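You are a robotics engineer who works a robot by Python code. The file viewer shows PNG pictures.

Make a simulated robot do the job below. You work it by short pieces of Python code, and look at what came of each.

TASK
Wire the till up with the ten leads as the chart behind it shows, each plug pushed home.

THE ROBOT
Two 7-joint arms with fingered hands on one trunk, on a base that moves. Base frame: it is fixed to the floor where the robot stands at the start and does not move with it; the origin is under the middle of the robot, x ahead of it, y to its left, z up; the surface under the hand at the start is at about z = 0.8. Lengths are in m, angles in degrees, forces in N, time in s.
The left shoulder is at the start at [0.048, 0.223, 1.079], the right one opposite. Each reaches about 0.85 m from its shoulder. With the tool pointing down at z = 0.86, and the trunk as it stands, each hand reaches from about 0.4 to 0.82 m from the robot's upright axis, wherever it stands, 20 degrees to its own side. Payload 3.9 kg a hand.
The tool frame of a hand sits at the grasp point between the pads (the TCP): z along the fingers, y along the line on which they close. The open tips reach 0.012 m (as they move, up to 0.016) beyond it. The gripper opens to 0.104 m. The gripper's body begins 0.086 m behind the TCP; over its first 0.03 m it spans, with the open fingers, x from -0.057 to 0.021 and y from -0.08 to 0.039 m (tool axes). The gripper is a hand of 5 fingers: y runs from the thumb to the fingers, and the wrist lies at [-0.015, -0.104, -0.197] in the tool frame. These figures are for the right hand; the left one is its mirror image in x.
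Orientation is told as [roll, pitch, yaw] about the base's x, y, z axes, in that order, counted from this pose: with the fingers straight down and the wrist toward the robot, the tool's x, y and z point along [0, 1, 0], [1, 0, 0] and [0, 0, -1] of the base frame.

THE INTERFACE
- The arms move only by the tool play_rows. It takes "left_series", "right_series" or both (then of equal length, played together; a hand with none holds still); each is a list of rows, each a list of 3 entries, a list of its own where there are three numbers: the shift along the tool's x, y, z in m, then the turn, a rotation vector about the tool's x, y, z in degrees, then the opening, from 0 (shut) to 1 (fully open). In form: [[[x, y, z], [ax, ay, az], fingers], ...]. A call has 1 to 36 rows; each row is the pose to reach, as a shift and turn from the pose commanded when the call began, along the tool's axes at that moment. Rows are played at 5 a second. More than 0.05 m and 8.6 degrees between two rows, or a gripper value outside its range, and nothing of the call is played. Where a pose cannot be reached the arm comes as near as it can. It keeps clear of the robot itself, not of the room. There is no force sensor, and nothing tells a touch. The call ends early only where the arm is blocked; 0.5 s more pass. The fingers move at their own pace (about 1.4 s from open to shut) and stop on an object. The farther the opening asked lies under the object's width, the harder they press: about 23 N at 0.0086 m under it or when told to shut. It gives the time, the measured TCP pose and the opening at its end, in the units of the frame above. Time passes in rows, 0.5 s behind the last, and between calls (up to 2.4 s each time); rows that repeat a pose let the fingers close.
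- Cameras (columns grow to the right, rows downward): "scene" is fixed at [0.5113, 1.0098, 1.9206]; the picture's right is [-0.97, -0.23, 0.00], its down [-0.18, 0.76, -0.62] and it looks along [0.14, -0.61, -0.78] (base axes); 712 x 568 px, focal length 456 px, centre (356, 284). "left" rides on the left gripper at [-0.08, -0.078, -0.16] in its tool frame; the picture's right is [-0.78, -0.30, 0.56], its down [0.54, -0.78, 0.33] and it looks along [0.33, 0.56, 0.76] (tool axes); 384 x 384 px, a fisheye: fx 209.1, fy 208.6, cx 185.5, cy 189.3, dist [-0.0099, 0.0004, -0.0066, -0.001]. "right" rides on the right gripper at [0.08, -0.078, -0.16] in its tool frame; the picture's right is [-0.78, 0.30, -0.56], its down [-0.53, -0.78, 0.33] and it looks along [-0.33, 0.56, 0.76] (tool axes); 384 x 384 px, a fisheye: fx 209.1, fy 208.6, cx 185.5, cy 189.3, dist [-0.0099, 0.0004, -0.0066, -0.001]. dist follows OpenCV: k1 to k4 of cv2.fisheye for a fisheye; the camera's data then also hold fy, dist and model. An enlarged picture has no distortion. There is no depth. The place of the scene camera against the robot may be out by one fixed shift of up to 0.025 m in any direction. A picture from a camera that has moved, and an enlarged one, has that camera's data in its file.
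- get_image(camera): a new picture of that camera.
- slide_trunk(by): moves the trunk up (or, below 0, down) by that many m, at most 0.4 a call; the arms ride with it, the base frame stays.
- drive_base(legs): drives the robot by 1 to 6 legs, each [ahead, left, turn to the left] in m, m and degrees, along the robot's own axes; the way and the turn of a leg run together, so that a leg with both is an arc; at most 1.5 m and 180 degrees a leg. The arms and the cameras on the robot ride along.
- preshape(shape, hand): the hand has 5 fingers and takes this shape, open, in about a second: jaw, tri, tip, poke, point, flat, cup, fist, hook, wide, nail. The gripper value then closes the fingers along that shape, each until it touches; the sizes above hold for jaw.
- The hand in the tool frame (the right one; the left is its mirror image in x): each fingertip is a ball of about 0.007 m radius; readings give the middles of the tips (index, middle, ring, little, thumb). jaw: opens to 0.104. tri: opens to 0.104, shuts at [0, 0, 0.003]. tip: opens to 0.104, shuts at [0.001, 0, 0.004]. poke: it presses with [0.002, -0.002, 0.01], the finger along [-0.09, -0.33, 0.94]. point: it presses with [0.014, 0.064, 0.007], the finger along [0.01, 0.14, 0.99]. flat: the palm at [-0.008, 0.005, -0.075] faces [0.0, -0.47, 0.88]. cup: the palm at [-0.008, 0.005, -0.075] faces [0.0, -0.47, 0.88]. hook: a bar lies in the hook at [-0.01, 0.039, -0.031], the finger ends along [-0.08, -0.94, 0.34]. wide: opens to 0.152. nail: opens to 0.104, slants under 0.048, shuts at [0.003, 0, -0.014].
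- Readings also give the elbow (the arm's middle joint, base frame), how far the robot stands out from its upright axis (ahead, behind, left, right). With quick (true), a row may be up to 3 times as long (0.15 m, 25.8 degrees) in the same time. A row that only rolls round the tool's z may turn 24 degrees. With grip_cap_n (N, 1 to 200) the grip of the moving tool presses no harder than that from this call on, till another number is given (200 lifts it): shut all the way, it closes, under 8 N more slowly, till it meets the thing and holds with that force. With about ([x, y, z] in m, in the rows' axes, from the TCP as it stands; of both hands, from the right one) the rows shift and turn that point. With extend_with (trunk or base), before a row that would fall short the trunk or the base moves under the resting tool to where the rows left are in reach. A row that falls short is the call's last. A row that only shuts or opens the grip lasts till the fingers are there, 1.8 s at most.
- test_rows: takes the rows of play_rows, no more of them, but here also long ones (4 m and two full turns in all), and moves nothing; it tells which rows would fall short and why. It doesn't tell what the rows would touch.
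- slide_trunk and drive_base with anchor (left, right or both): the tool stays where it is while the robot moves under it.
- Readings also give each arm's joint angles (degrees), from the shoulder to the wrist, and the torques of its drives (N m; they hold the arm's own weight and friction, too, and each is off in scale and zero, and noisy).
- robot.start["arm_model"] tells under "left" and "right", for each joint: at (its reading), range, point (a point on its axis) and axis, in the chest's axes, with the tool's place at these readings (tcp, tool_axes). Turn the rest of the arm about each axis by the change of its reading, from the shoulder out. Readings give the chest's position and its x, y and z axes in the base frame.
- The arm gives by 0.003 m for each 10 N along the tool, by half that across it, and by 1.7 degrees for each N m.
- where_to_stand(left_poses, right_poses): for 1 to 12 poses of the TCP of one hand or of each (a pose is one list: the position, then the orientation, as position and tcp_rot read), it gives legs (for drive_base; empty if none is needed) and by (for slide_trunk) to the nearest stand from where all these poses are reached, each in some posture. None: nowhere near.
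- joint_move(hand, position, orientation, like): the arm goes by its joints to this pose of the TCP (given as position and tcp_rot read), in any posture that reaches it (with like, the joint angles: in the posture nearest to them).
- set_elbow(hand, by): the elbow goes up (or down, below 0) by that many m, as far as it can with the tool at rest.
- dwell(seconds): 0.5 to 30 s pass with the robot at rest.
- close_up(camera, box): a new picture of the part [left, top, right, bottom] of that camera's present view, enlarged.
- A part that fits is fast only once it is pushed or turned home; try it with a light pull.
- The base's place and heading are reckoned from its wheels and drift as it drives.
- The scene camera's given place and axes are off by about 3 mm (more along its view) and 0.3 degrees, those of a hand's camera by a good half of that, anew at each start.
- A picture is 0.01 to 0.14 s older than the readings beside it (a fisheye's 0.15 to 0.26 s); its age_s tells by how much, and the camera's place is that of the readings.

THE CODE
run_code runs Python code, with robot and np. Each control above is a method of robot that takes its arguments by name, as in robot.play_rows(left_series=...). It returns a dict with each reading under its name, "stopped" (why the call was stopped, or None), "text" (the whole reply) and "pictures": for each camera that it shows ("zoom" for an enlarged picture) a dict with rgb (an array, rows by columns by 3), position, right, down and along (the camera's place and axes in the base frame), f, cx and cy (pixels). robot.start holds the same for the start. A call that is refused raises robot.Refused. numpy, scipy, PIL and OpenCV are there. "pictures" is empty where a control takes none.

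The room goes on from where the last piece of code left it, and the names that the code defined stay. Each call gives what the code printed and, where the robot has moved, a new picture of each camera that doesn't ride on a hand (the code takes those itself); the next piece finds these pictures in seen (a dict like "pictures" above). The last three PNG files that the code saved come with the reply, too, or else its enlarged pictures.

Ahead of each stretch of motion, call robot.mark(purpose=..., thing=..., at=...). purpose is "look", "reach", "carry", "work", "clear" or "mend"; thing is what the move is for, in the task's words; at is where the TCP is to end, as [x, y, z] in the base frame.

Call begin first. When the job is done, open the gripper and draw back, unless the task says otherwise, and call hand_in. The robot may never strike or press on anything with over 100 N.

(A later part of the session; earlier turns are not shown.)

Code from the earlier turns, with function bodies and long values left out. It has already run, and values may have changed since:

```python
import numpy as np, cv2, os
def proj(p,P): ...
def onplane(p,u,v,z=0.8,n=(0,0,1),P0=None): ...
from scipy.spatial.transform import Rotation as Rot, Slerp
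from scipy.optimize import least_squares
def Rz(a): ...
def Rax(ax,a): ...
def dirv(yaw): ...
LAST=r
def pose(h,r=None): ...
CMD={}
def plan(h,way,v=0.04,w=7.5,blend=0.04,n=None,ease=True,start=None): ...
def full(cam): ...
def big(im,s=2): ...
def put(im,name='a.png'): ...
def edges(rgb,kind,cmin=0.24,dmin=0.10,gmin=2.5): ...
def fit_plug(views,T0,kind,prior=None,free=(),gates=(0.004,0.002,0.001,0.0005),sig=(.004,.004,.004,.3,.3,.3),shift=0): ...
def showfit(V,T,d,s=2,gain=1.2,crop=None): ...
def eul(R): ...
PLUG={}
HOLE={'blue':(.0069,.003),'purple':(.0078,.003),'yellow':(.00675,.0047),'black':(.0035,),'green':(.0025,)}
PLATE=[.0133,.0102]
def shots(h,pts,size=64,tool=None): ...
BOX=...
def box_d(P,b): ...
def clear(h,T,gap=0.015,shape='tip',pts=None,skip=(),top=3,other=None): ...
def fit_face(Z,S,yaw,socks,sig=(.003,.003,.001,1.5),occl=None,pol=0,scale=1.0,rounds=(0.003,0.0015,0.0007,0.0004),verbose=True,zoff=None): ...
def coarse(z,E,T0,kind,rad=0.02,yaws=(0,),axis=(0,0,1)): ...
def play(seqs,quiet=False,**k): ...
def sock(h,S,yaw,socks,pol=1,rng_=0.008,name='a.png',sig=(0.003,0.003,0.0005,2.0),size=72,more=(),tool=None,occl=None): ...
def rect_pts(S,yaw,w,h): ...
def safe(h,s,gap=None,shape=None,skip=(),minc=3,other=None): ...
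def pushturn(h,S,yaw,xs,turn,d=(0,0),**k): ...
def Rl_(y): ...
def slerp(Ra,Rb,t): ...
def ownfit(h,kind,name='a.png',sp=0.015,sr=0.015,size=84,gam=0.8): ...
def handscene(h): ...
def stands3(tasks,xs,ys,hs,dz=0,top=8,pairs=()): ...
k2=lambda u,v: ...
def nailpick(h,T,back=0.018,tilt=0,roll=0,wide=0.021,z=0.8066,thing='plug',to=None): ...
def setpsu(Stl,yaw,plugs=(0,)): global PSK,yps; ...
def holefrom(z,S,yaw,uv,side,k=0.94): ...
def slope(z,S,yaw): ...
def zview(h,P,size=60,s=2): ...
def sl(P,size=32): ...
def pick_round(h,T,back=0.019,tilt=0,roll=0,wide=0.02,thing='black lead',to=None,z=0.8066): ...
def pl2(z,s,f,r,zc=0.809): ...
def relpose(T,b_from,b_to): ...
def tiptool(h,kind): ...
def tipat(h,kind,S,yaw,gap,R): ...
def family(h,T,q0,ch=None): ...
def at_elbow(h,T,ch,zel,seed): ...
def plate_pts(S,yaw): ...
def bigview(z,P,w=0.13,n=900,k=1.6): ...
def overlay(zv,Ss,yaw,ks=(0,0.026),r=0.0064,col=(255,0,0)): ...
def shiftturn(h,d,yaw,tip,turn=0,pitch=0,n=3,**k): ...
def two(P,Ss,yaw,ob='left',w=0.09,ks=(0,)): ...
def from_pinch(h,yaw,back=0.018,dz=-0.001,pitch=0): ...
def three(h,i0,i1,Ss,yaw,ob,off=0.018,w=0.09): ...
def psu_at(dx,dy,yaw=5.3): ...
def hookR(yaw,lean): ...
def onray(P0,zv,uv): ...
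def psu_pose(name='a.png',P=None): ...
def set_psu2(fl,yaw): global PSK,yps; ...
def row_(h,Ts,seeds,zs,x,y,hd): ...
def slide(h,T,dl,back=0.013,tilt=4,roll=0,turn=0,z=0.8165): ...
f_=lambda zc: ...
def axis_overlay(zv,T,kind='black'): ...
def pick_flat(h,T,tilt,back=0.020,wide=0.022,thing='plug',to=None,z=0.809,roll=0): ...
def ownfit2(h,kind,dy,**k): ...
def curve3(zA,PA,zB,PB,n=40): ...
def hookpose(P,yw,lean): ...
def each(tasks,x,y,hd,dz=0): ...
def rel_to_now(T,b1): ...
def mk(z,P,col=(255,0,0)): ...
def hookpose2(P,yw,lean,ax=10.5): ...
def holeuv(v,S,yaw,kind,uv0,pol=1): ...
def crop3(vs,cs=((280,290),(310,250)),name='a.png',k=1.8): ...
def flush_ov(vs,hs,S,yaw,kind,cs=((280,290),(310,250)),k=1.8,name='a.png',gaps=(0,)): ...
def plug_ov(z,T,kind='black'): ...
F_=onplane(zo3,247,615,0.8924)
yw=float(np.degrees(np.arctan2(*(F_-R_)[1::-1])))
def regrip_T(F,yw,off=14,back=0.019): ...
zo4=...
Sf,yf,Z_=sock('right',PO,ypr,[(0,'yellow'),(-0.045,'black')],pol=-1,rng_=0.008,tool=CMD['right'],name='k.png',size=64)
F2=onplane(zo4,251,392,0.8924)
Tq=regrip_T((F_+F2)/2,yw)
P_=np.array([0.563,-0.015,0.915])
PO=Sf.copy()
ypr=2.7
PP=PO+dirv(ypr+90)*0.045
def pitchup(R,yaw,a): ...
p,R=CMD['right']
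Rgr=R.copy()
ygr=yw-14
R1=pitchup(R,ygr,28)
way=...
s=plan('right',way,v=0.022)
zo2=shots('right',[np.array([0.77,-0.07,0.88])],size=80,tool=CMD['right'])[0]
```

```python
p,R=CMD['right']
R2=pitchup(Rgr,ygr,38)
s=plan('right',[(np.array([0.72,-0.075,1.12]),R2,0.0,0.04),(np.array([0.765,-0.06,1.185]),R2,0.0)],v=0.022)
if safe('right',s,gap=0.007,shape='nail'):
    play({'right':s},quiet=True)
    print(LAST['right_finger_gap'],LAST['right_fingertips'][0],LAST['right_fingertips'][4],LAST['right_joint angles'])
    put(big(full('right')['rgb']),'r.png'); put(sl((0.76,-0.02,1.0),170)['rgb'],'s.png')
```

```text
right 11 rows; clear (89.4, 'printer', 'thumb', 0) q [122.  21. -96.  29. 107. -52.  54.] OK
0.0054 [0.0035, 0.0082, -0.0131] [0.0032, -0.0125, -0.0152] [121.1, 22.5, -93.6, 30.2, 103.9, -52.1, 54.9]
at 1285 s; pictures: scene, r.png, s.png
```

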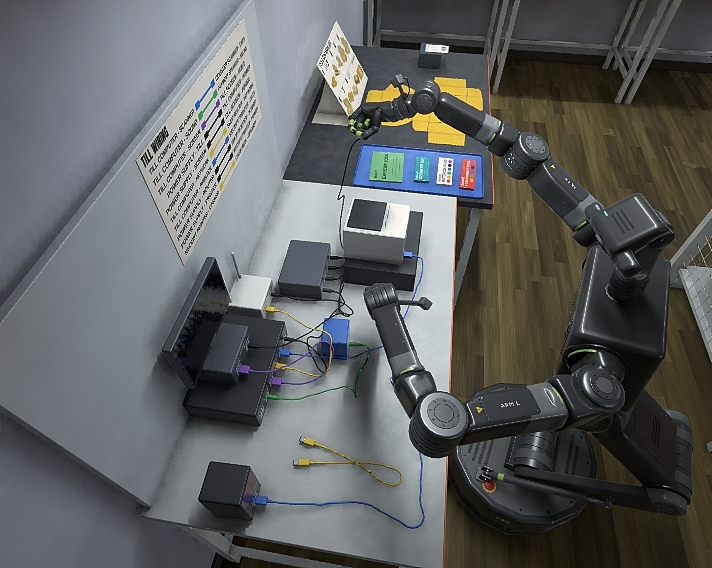

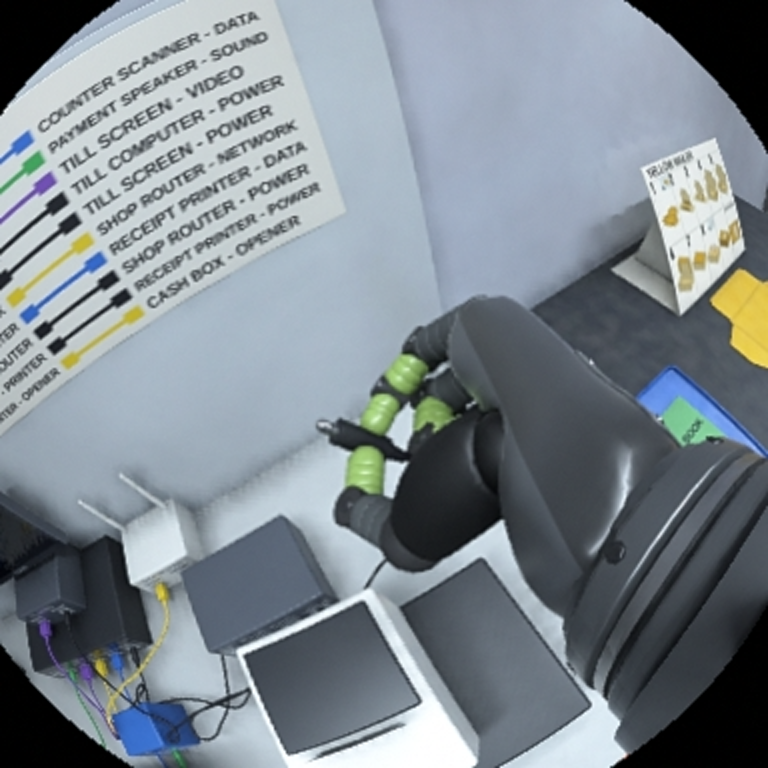

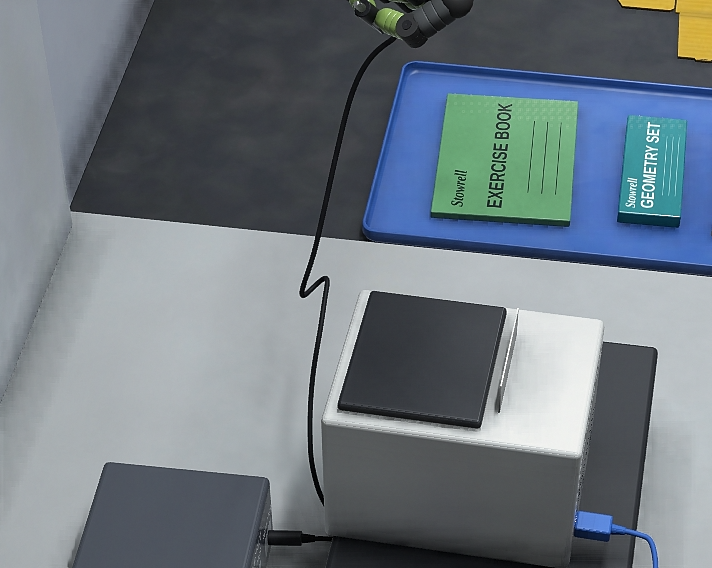

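```python
R3=Rz(-25)@pitchup(Rgr,ygr,42)
s=plan('right',[(np.array([0.755,-0.055,1.24]),R3,0.0)],v=0.012,w=5)
if safe('right',s,gap=0.007,shape='nail'):
    play({'right':s},quiet=True)
    print(LAST['right_finger_gap'],LAST['right_fingertips'][0],LAST['right_fingertips'][4],LAST['right_joint angles'])
    put(big(full('right')['rgb']),'r.png'); put(sl((0.76,-0.02,1.04),190)['rgb'],'s.png')
```

```text
right 8 rows; clear (185.1, 'printer', 'thumb', 0) q [ 133.   20. -110.   45.   84.  -55.  103.] OK
0.0055 [0.0035, 0.0082, -0.0131] [0.0033, -0.0119, -0.015] [133.5, 21.2, -112.0, 45.8, 85.0, -54.1, 103.7]
at 1287 s; pictures: scene, r.png, s.png
```

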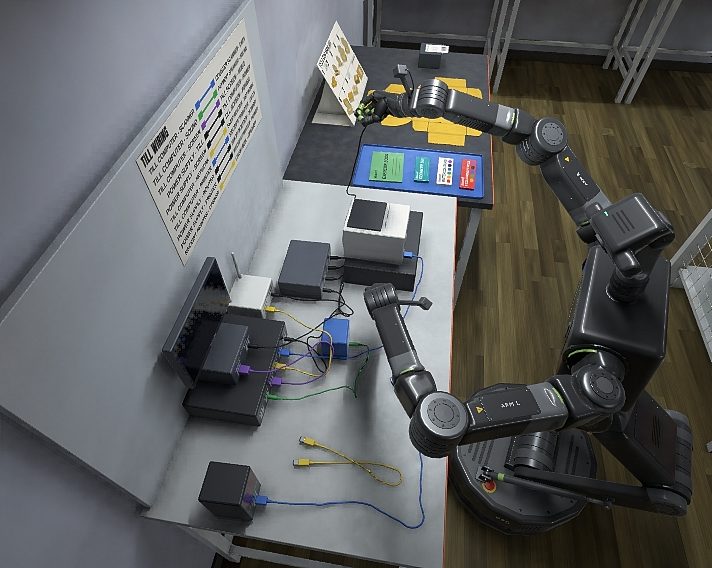

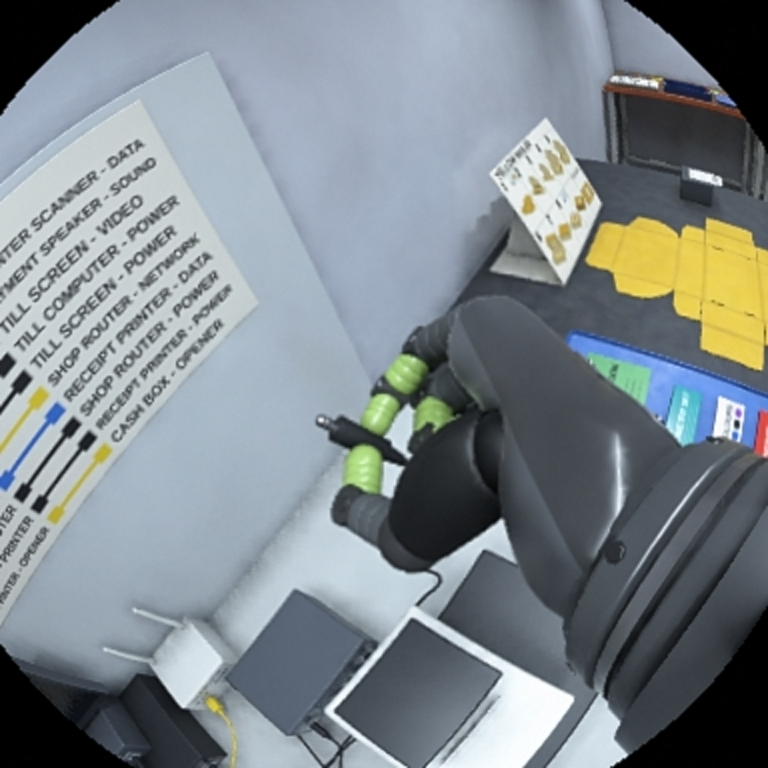

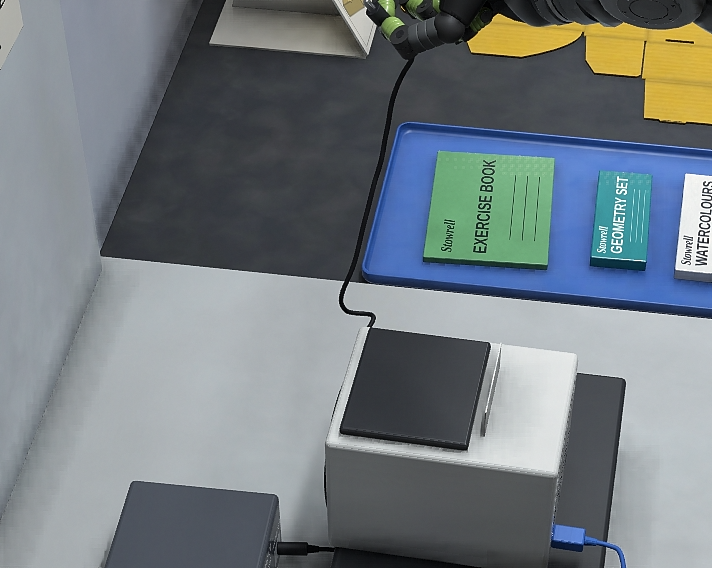

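```python
ft=np.array(LAST['right_fingertips']); pin=(ft[0]+ft[4])/2
Rrel=Rgr.T@Rz(ygr+3); PLUG['right']=(pin+Rrel[:,0]*0.018,Rrel)
T=ownfit('right','black',sp=0.12,sr=0.015,gam=0.8)
print(eul(Rgr@PLUG['right'][1]),ygr)
```

```text
black front [ 0.7576 -0.0516  1.2617] rpy [ -0.2 -43.4  23. ] (280, 0.27) pinch in plug frame [-16.8  -0.3   1.3]
[-0.2 -1.4 48. ] 48.06488981734145
at 1287 s; pictures: a.png
```

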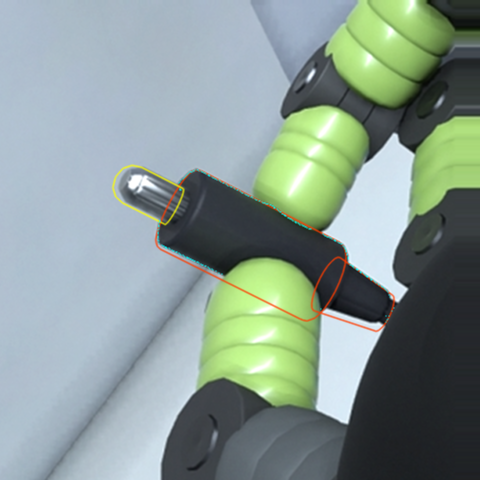

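```python
Rp_=Rgr@PLUG['right'][1]   # plug's attitude in the pick pose
e=eul(Rp_); Rlev=Rz(ypr)@Rot.from_euler('xyz',[0,e[1],e[2]],degrees=True).as_matrix().T@Rgr
Rf=Rax(dirv(ypr),11)@Rlev; print(eul(Rf@PLUG['right'][1]))
Tf=tipat('right','black',PP,ypr,0.02,Rf); print(Tf[0],eul(Rf))
p,R=CMD['right']
way=[(np.array([0.655,-0.08,1.17]),slerp(R,Rf,0.25),0.0,0.05),(np.array([0.565,-0.085,1.06]),slerp(R,Rf,0.55),0.0,0.05),(np.array([0.522,-0.065,0.965]),slerp(R,Rf,0.85),0.0,0.03),(np.array([0.517,0.0,0.92]),Rf,0.0,0.03),(Tf[0]+[0,0,0.003],Rf,0.0)]
s=plan('right',way,v=0.028)
print(min(float(box_d((p_+R_@tiptool('right','black'))[None],BOX['printer'])[0]) for p_,R_,o in s))
if safe('right',s,gap=0.007,shape='nail'):
    robot.mark(purpose='carry',thing='black lead to printer POWER',at=[float(v) for v in Tf[0]])
    play({'right':s},quiet=True)
    print(LAST['right_finger_gap'],LAST['right_fingertips'][0],LAST['right_fingertips'][4],LAST['right_joint angles'])
    put(np.hstack([big(full('left')['rgb']),big(full('right')['rgb'])]),'r.png'); put(sl((0.62,0.02,0.92),130)['rgb'],'s.png')
    P_=PP-dirv(ypr)*0.02; zo=shots('left',[P_],size=56,tool=pose('left'))[0]; put(big(zo['rgb']),'l.png')
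```

```text
[10.8  0.   2.7]
[0.5279 0.048  0.8954] [-168.8  -10.4    0.8]
0.019052487100324936
right 20 rows; clear (12.4, 'pl_pdata', 'thumb', 19) q [ 129.   25. -125.  100.   91.  -82.  147.] OK
0.0055 [0.0038, 0.0088, -0.0139] [0.0033, -0.0119, -0.015] [126.5, 27.1, -121.9, 100.2, 89.0, -84.0, 147.4]
at 1292 s; pictures: scene, r.png, s.png, l.png
```

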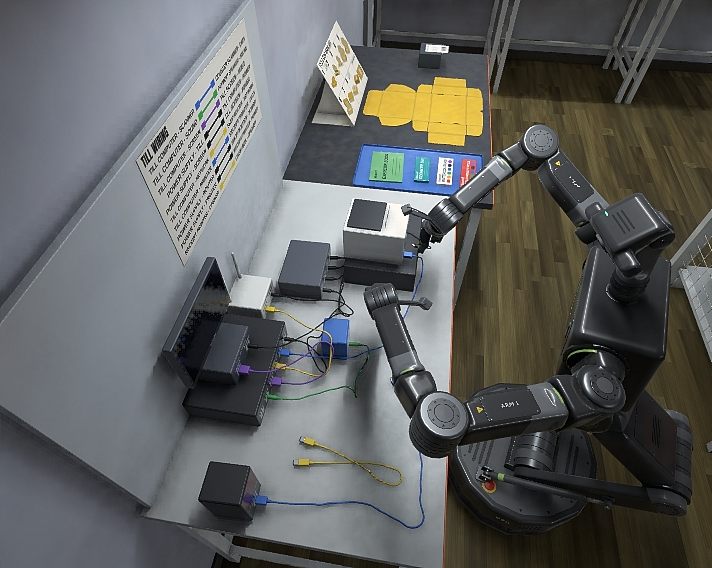

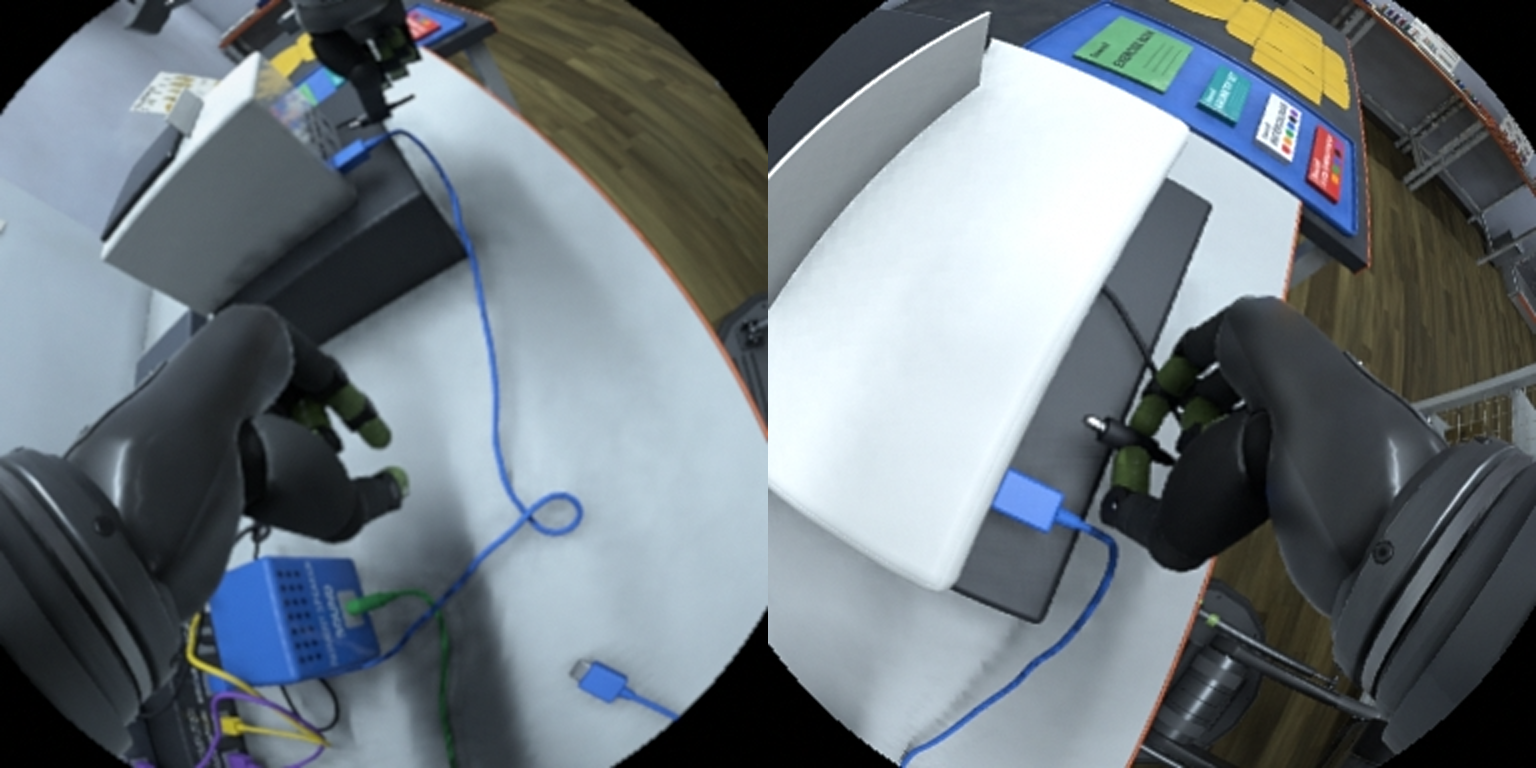

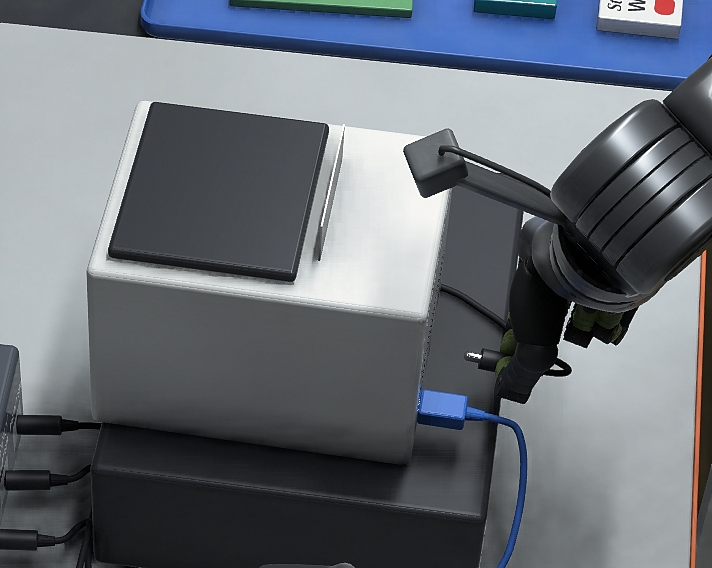

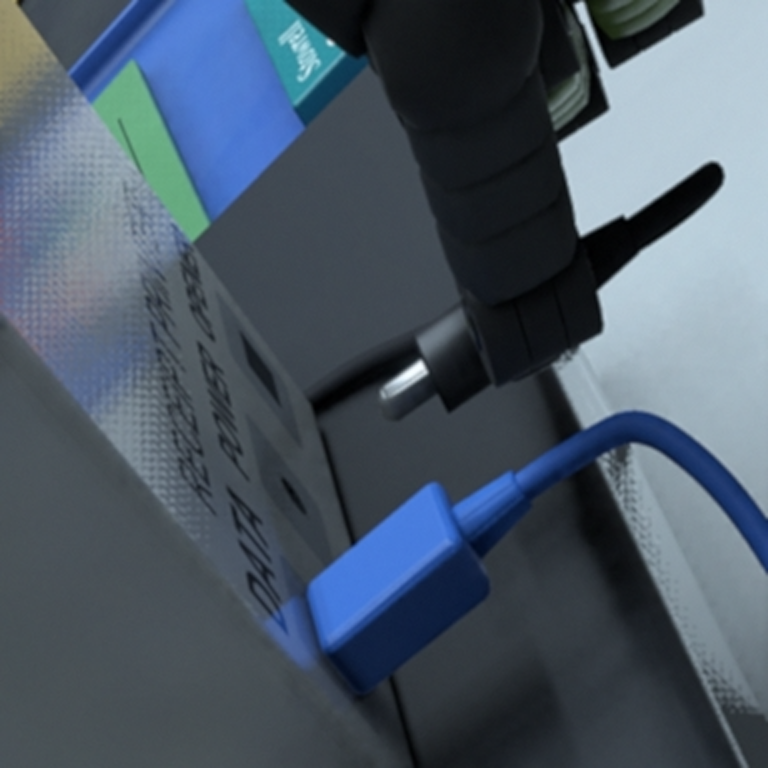

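```python
def fitseated(z,S,yaw,kind,rad=0.006):
    E=edges(z['rgb'],kind); T_,d_,V_,q_=fit_plug([(z,E)],coarse(z,E,(S,Rz(yaw)),kind,rad,(-3,0,3)),kind,sig=(.004,.004,.0001,.01,.01,.05),free=(),shift=0,gates=(0.002,0.001,0.0006))
    return T_,showfit(V_,T_,d_,crop=420)
PD=PP+dirv(ypr+90)*0.045
def three_views(P_,w=0.075,n=600,ks=(1.6,1.9,1.6)):
    zs_=sl(P_,30); zl_=shots('left',[P_],size=56,tool=pose('left'))[0]; zr_=shots('right',[P_],size=96,tool=pose('right'))[0]
    return [bigview(z_,P_,w,n,k) for z_,k in zip((zs_,zl_,zr_),ks)],(zs_,zl_,zr_)
P_=PP-dirv(ypr)*0.025
V3,raw=three_views(P_)
zd=shots('right',[PD-dirv(ypr)*0.014],size=72,tool=pose('right'))[0]; Td,im1=fitseated(zd,PD,ypr,'blue')
zs_=sl(PD-dirv(ypr)*0.014,30); Tds,im2=fitseated(zs_,PD,ypr,'blue'); print(PD,Td[0],eul(Td[1]),Tds[0],eul(Tds[1]))
put(np.hstack([im1,im2]),'b.png')
put(np.hstack([mk(v,[PP]) for v in V3]),'a.png')
```

```text
[0.5729 0.0947 0.9087] [0.5731 0.0908 0.9087] [-0.   0.4  2.5] [0.5723 0.0934 0.9087] [ 1.1 -0.6  2.1]
at 1292 s; pictures: b.png, a.png
```

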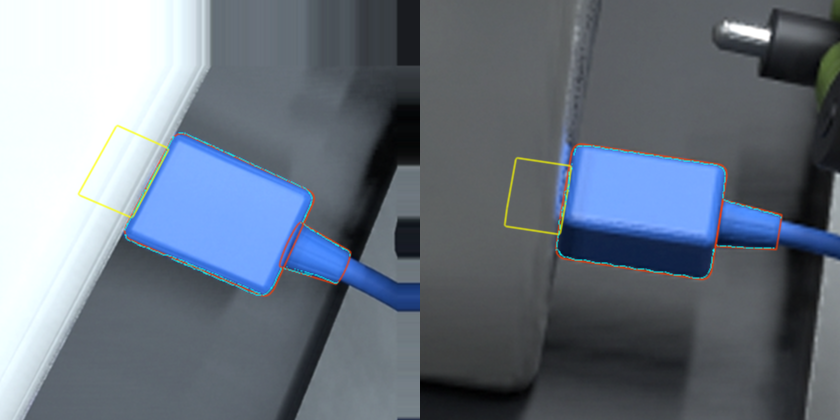

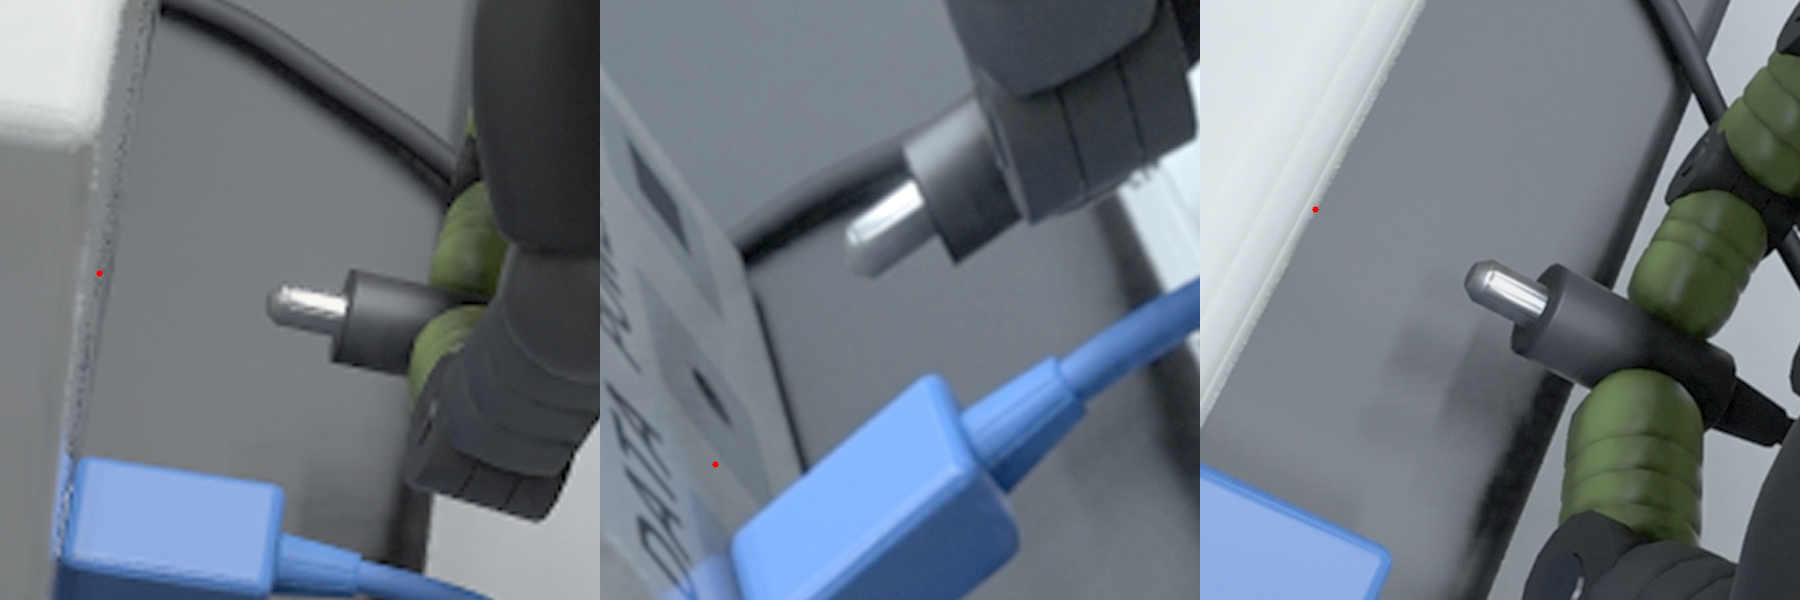

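```python
def roundfit(V,holes,pts,S,yaw,rs=(4,4)):
    """holes: uv of the socket in each view; pts: per view list of (distance behind the body's front (neg = nose), uv)"""
    Q=Rz(yaw)
    def f(x):
        a=Q@Rot.from_euler('xyz',[0,x[3],x[4]],degrees=True).as_matrix()[:,0]; F=S+Q@x[:3]*0.001; r=[]
        for v,hh,L in zip(V,holes,pts):
            for k,uv in L: r+=list((proj(v,F-a*(k+0.0095))-proj(v,S)+np.array(hh)-np.array(uv))/2)
        return np.r_[r,x[3:]/np.array(rs)]
    s=least_squares(f,[-10,0,0,0,0]); C=np.sqrt(np.diag(np.linalg.inv(s.jac.T@s.jac)))
    print('tip (in,left,up) mm',np.round(s.x[:3],1),'pitch,yaw',np.round(s.x[3:],1),'+-',np.round(C,1),'rms px',round(float(np.sqrt(np.mean(s.fun**2))*2),1)); return s.x
off_=dirv(ypr-90)*0.045
holes=[proj(V3[0],Tds[0]+off_),(112,395),proj(V3[2],Td[0]+off_)]; print(holes)
x=roundfit(V3,holes,[[(-0.0095,(268,303)),(0,(341,316))],[(-0.0095,(252,258)),(0,(331,205))],[(-0.0095,(268,277)),(0,(338,309)),(0.036,(588,432))]],PP,ypr)
```

```text
[array([104.9355, 266.7594]), (112, 395), array([129.771 , 180.9338])]
tip (in,left,up) mm [-20.2   3.7   2. ] pitch,yaw [-3.2  1. ] +- [0.1 0.2 0.2 0.8 0.5] rms px 3.1
at 1292 s; pictures: none, as the robot has not moved
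```

```python
tip=PP+Rz(ypr)@x[:3]*0.001
shiftturn('right',(0.0152,-0.0037,-0.002),ypr,tip,turn=-1.0,pitch=2.2,n=4)
print(clear('right',pose('right'),0.007,'nail'),Rz(ypr).T@(pose('right')[0]-CMD['right'][0]))
P_=PP-dirv(ypr)*0.014
V3,raw=three_views(P_)
zd=shots('right',[PD-dirv(ypr)*0.014],size=72,tool=pose('right'))[0]; Td,im1=fitseated(zd,Td[0],ypr,'blue',0.004); print(Td[0]); put(im1,'b.png')
holes=[proj(V3[0],Tds[0]+off_),None,proj(V3[2],Td[0]+off_)]; print(holes)
put(np.hstack([mk(V3[0],[Tds[0]+off_]),V3[1]['rgb'],mk(V3[2],[Td[0]+off_])]),'a.png')
```

```text
[(7.7, 'pl_pdata', 'thumb'), (14.0, 'cash', 'index'), (20.0, 'printer', 'index')] [ 0.0003 -0.     -0.0022]
[0.5735 0.0918 0.9087]
[array([193.6398, 278.477 ]), None, array([203.8784, 227.4561])]
at 1293 s; pictures: scene, b.png, a.png
```

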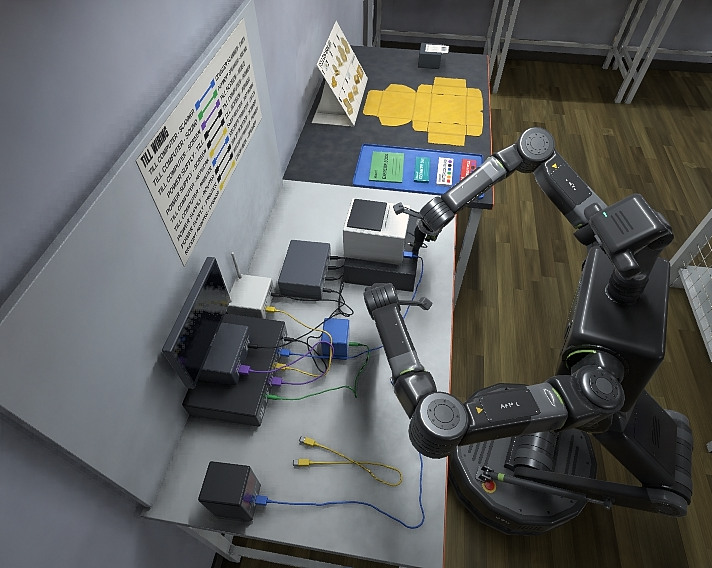

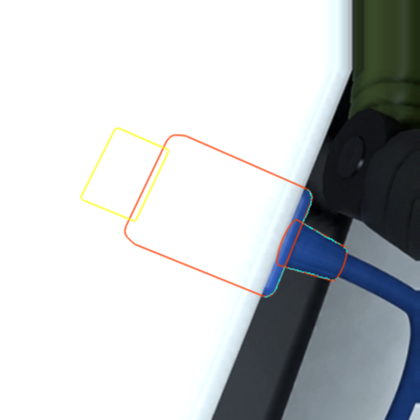

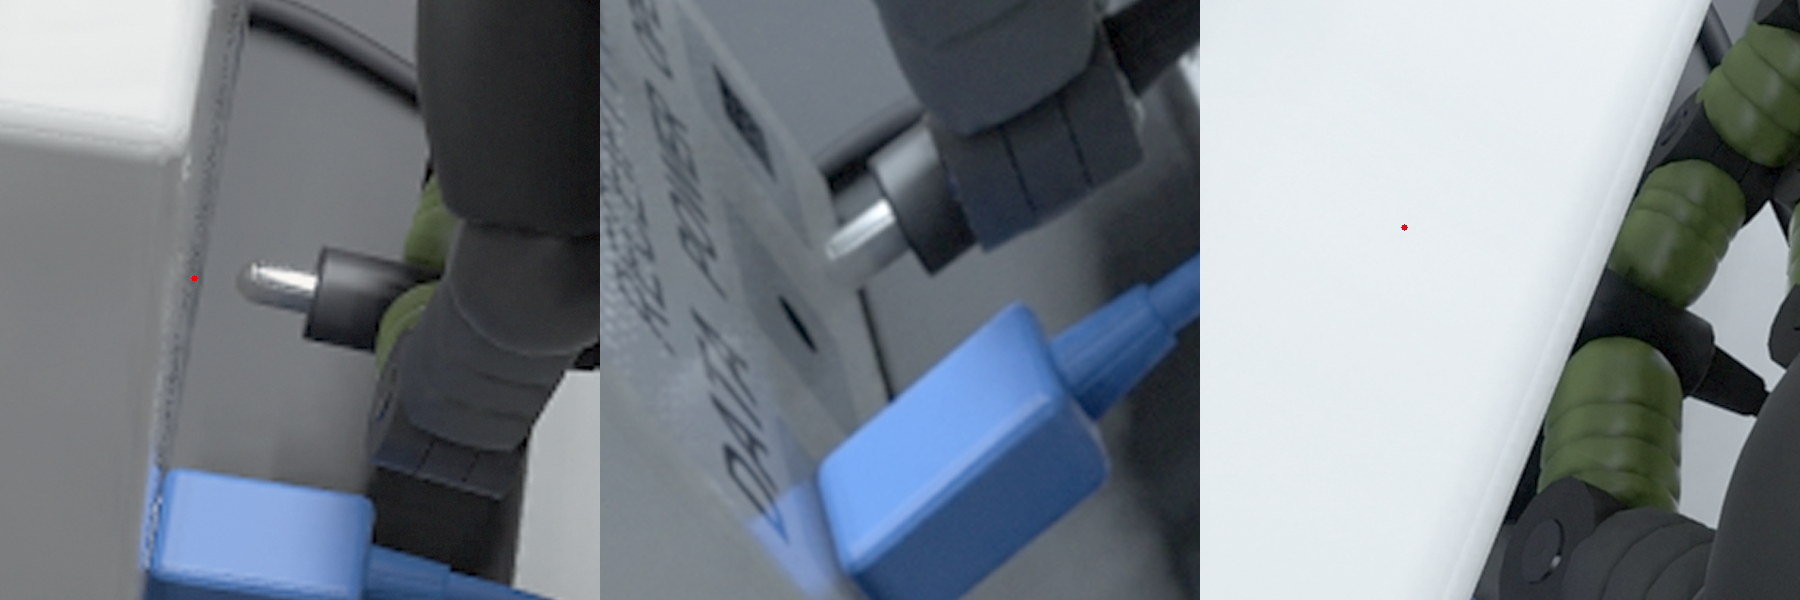

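```python
holes[1]=(199,325)
x=roundfit(V3,holes,[[(-0.0095,(238,281)),(0,(314,293))],[(-0.0095,(222,272)),(0,(299,216)),(0.026,(513,72))],[(0.026,(497,358)),(0.036,(568,398))]],PP,ypr)
x2=roundfit(V3[:2],holes[:2],[[(-0.0095,(238,281)),(0,(314,293))],[(-0.0095,(222,272)),(0,(299,216))]],PP,ypr)
```

```text
tip (in,left,up) mm [-5.7  1.7  2.9] pitch,yaw [-6.8  3.2] +- [0.1 0.5 0.3 0.6 0.8] rms px 6.3
tip (in,left,up) mm [-5.7  2.6  3.6] pitch,yaw [-4.5  0.3] +- [0.1 0.5 0.4 2.1 3. ] rms px 1.3
at 1293 s; pictures: none, as the robot has not moved
```

```python
zl_=shots('left',[PP-dirv(ypr)*0.008],size=64,tool=pose('left'))[0]
X0=onplane(V3[1],199,325,PP[2]); print('hole on its level',X0)
Tdl,im1=fitseated(zl_,X0+dirv(ypr+90)*0.045,ypr,'blue',0.004); print(Tdl[0],eul(Tdl[1]),'spacing',Rz(ypr).T@(Tdl[0]-X0))
zb=dict(zl_); zb['rgb']=(255*(np.clip(zl_['rgb']/255.*1.3,0,1))**0.6).astype(np.uint8)
Sl,yl=fit_face([zb],X0,ypr,[(0,'black'),(0.045,'yellow')],pol=-1,sig=(0.002,0.002,0.0001,0.3))
vb=bigview(zl_,X0,0.11,900,2.0); im=vb['rgb'].copy()
for S_,k in ((Sl,'black'),(Sl+off_,'yellow'),(Sl-off_,'blue')):
    for wh in (PLATE,HOLE[k]): cv2.polylines(im,[np.round(proj(vb,rect_pts(S_,ypr,*wh))*8).astype(np.int32)],True,(0,255,0),1,cv2.LINE_AA,3)
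put(im,'a.png'); put(im1,'b.png'); print(Rz(ypr).T@(Tdl[0]-Sl),proj(V3[1],Sl),HOLE)
```

```text
hole on its level [0.5733 0.0388 0.9087]
[0.5717 0.0829 0.9087] [-0.9 -0.1 -0.1] spacing [0.0005 0.0441 0.    ]
face [0.5739 0.038  0.9087] yaw 2.1 moved mm [ 0.6 -0.8  0. ] n 348 rms 0.13
Traceback (most recent call last):
  File "code606", line 8, in <module>
    for wh in (PLATE,HOLE[k]): cv2.polylines(im,[np.round(proj(vb,rect_pts(S_,ypr,*wh))*8).astype(np.int32)],True,(0,255,0),1,cv2.LINE_AA,3)
                                                                  ~~~~~~~~^^^^^^^^^^^^
TypeError: rect_pts() missing 1 required positional argument: 'h'
at 1293 s; pictures: 3003_zoom.png
```

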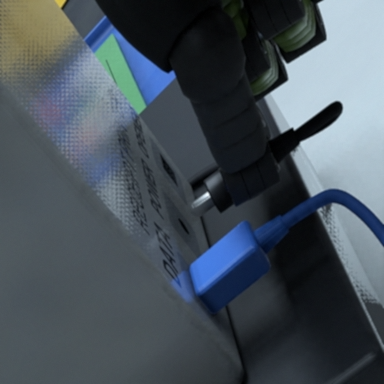

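```python
im=vb['rgb'].copy()
for S_,k in ((Sl,'black'),(Sl+off_,'yellow'),(Sl-off_,'blue')):
    for wh in (PLATE,(list(HOLE[k])*2)[:2]): cv2.polylines(im,[np.round(proj(vb,rect_pts(S_,ypr,*wh))*8).astype(np.int32)],True,(0,255,0),1,cv2.LINE_AA,3)
put(im,'a.png'); put(im1,'b.png'); print(Rz(ypr).T@(Tdl[0]-Sl),proj(V3[1],Sl),HOLE)
```

```text
[-0.0001  0.0449  0.    ] [193.6426 324.9158] {'blue': (0.0069, 0.003), 'purple': (0.0078, 0.003), 'yellow': (0.00675, 0.0047), 'black': (0.0035,), 'green': (0.00225,)}
at 1293 s; pictures: a.png, b.png
```

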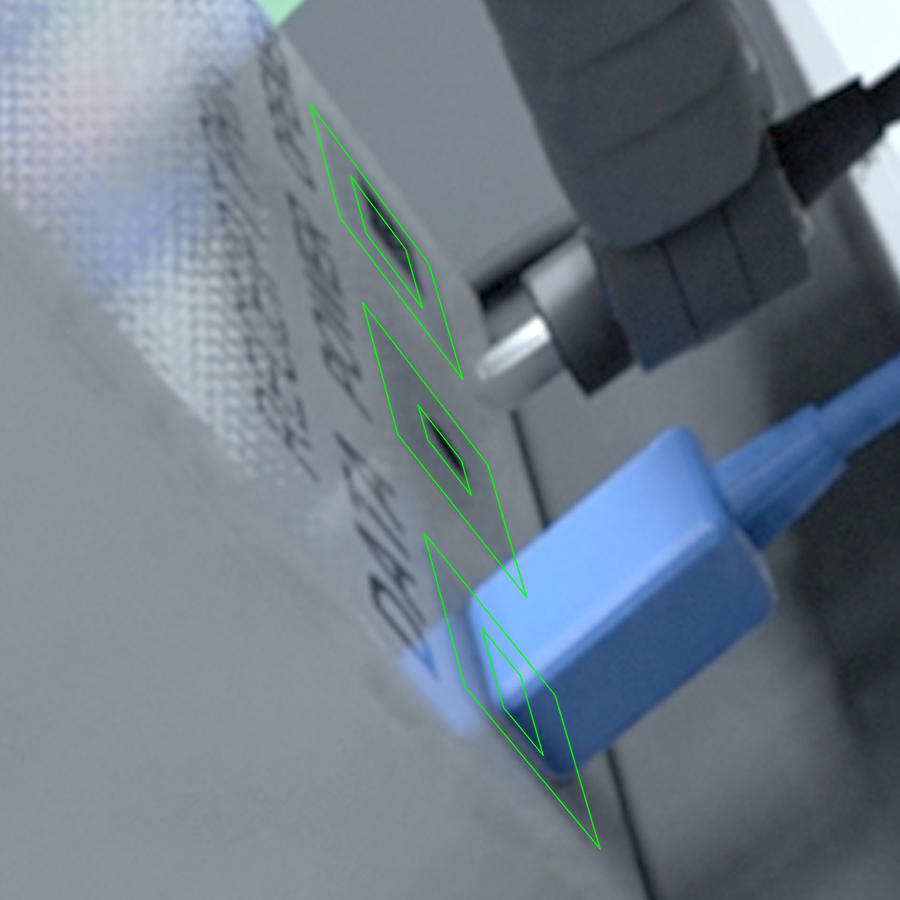

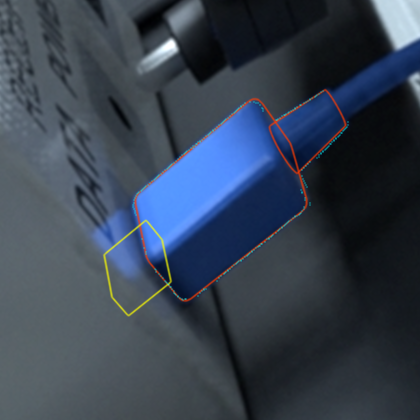

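```python
holes[1]=(193.6,325)
x=roundfit(V3,holes,[[(-0.0095,(238,281)),(0,(314,293))],[(-0.0095,(222,272)),(0,(299,216)),(0.026,(513,72))][:2],[(0.026,(497,358)),(0.036,(568,398))]],PP,ypr)
x2=roundfit(V3[:2],holes[:2],[[(-0.0095,(238,281)),(0,(314,293))],[(-0.0095,(222,272)),(0,(299,216))]],PP,ypr)
x3=roundfit(V3[:2],holes[:2],[[(-0.0095,(238,281)),(0,(314,293))],[(-0.0095,(222,272)),(0,(299,216)),(0.036,(568,36))]],PP,ypr)
print(V3[1]['position'],V3[0]['position'],V3[2]['position'])
put(np.hstack([big(v['rgb'][150:410,150:410],3) for v in V3[:2]]),'a.png')
```

```text
tip (in,left,up) mm [-5.8  1.2  2.2] pitch,yaw [-1.9  2.3] +- [0.1 0.5 0.3 0.8 0.8] rms px 3.3
tip (in,left,up) mm [-5.8  1.7  2.8] pitch,yaw [-4.4  0.3] +- [0.1 0.5 0.4 2.1 3. ] rms px 2.0
tip (in,left,up) mm [-6.  -0.2  2. ] pitch,yaw [  3.4 -21.5] +- [0.1 0.5 0.3 0.4 0.6] rms px 5.8
[0.4917 0.373  1.0638] [0.5014 1.0237 1.9206] [0.5956 0.0926 1.0802]
at 1293 s; pictures: a.png
```

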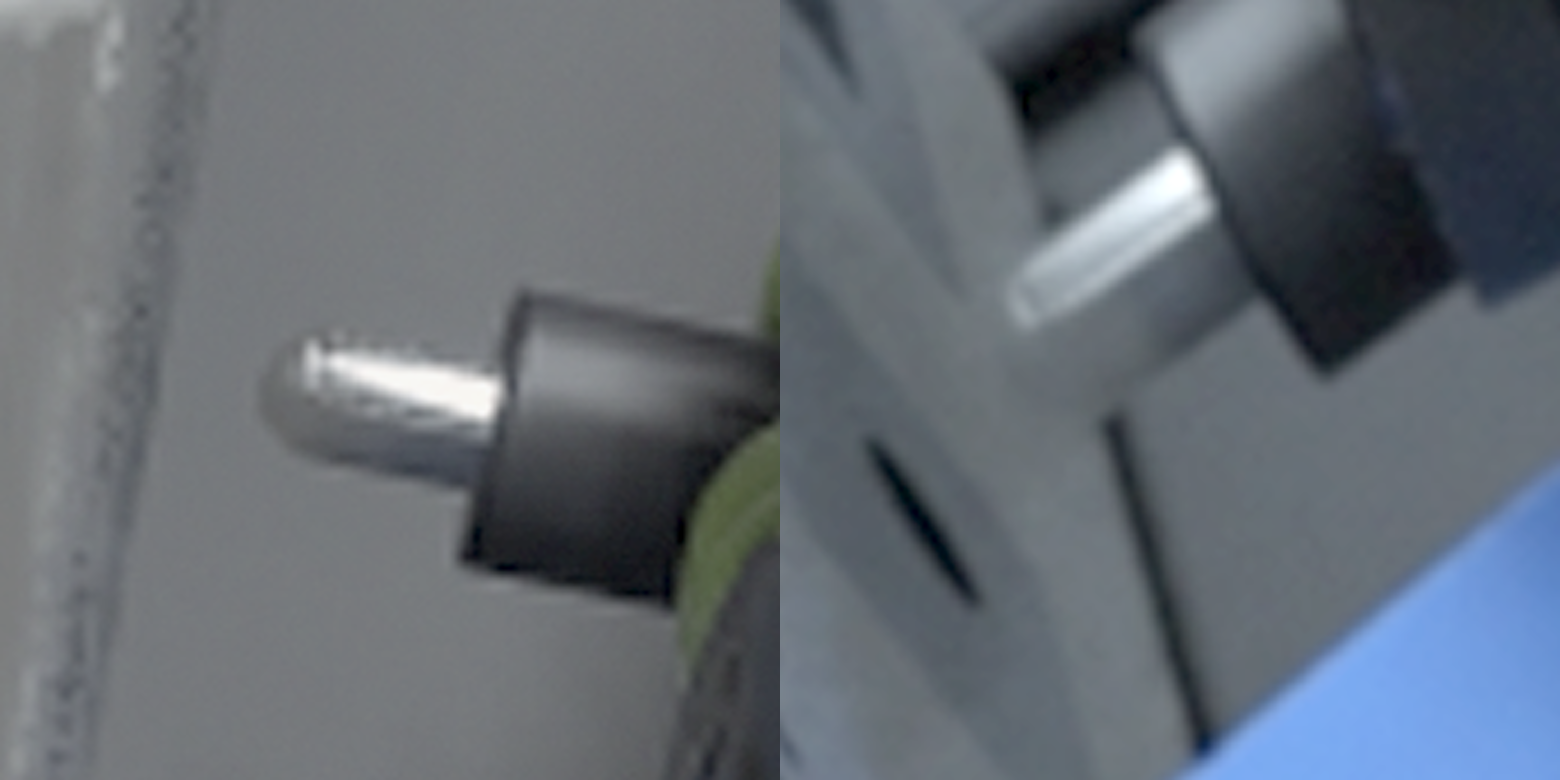

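```python
pts=[[(-0.0095,(236,285)),(0,(313,292.7))],[(-0.0095,(227,274)),(0,(300.3,220.5))],[(0.026,(497,358)),(0.036,(568,398))]]
x=roundfit(V3,holes,pts,PP,ypr); x2=roundfit(V3[:2],holes[:2],pts[:2],PP,ypr)
Q=Rz(ypr)
for v in V3: print([np.round(proj(v,PP+Q@np.array(d)*0.001)-proj(v,PP),1) for d in ((-1,0,0),(0,1,0),(0,0,1))])
```

```text
tip (in,left,up) mm [-5.7  0.9  1.5] pitch,yaw [-0.9  1.9] +- [0.1 0.5 0.3 0.9 0.8] rms px 3.6
tip (in,left,up) mm [-5.8  1.5  2.1] pitch,yaw [-4.1  1.5] +- [0.1 0.5 0.4 2.1 3. ] rms px 2.8
[array([8. , 1.1]), array([-0.9,  5.8]), array([ 0.7, -5.6])]
[array([ 7.2, -6.4]), array([1.3, 4.9]), array([-6. , -7.5])]
[array([7.4, 3.6]), array([-3.4,  7.4]), array([ 1.8, -1.3])]
at 1293 s; pictures: none, as the robot has not moved
```

```python
tip=PP+Rz(ypr)@x[:3]*0.001
shiftturn('right',(0.003,-0.0011,-0.0017),ypr,tip,turn=-1.0,pitch=1.0,n=3)
print(Rz(ypr).T@(pose('right')[0]-CMD['right'][0]))
V3,raw=three_views(P_)
def lefthole():
    zl_=shots('left',[PP-dirv(ypr)*0.008],size=64,tool=pose('left'))[0]
    return fitseated(zl_,Tdl[0],ypr,'blue',0.003)[0][0]+off_
Sl=lefthole(); holes[1]=proj(V3[1],Sl); print(holes)
put(np.hstack([big(mk(v,[S_])[150:410,150:410],3) for v,S_ in zip(V3[:2],(Tds[0]+off_,Sl))]),'a.png')
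```

```text
[-0.0009 -0.0015 -0.0024]
[array([193.6398, 278.477 ]), array([191.7044, 321.7494]), array([203.8784, 227.4561])]
at 1294 s; pictures: scene, a.png
```

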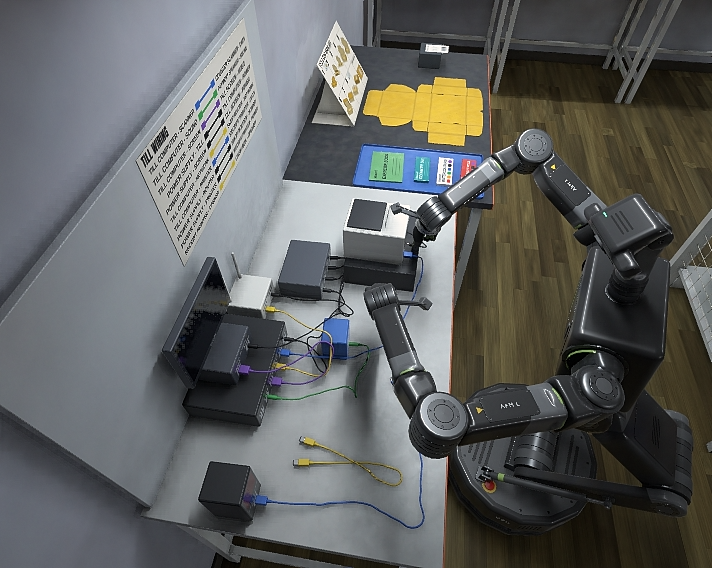

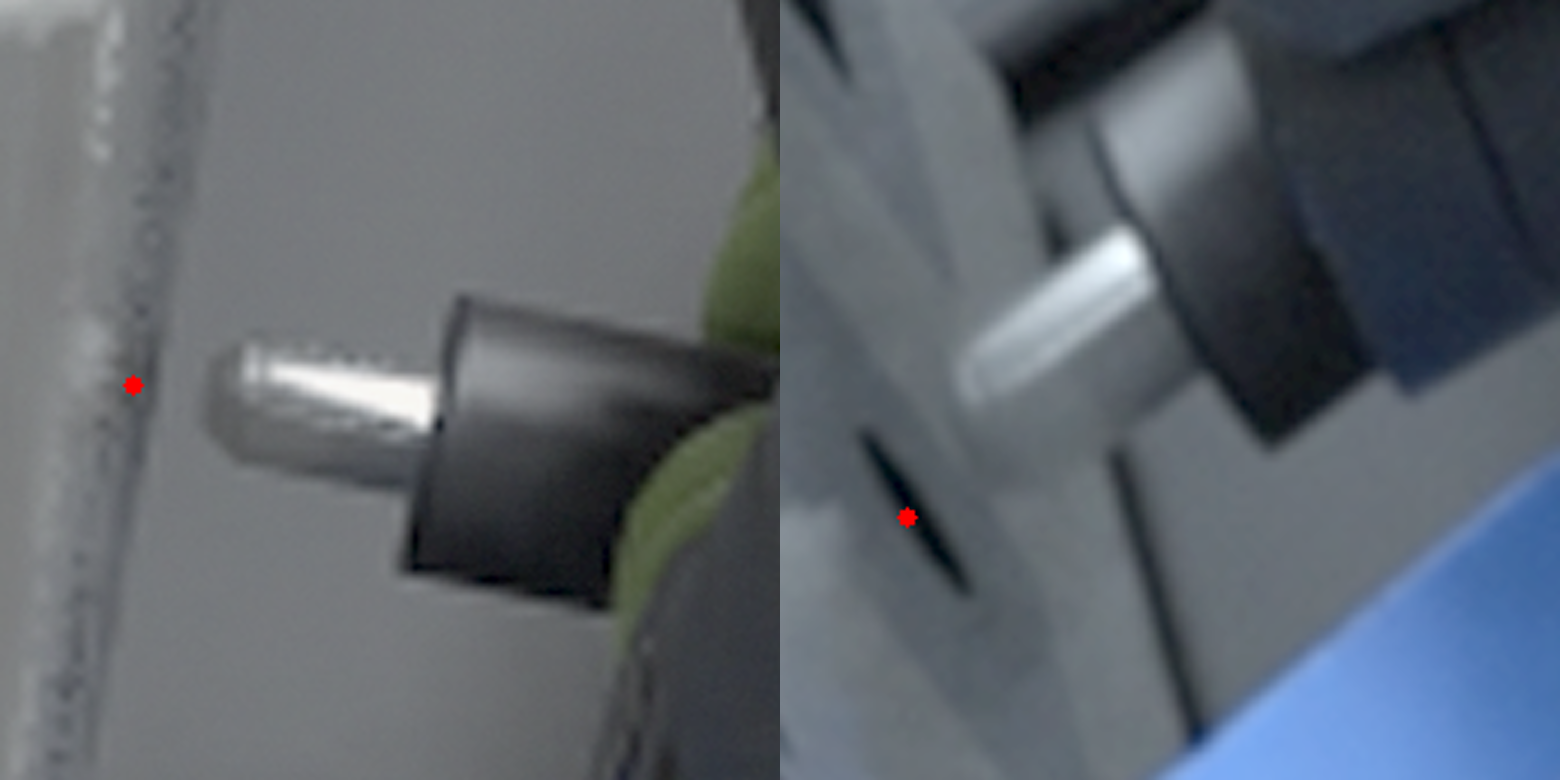

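```python
robot.mark(purpose='work',thing='black plug into printer POWER',at=[0.558,0.046,0.895])
pushturn('right',PP,ypr,[0.002,0.005,0.008,0.011,0.013],-1.0,d=(-0.0002,-0.0002))
V3,raw=three_views(P_)
put(np.hstack([mk(v,[S_]) for v,S_ in zip(V3[:2],(Tds[0]+off_,Sl))]),'a.png')
```

```text
force [8.8 0.1 0.5] moved mm [8.5 0.8 0.5] lag mm [-5.3 -1.  -1.7] tips [0.0038, 0.0088, -0.0139] [0.0004, -0.0108, -0.0158]
at 1295 s; pictures: scene, a.png
```

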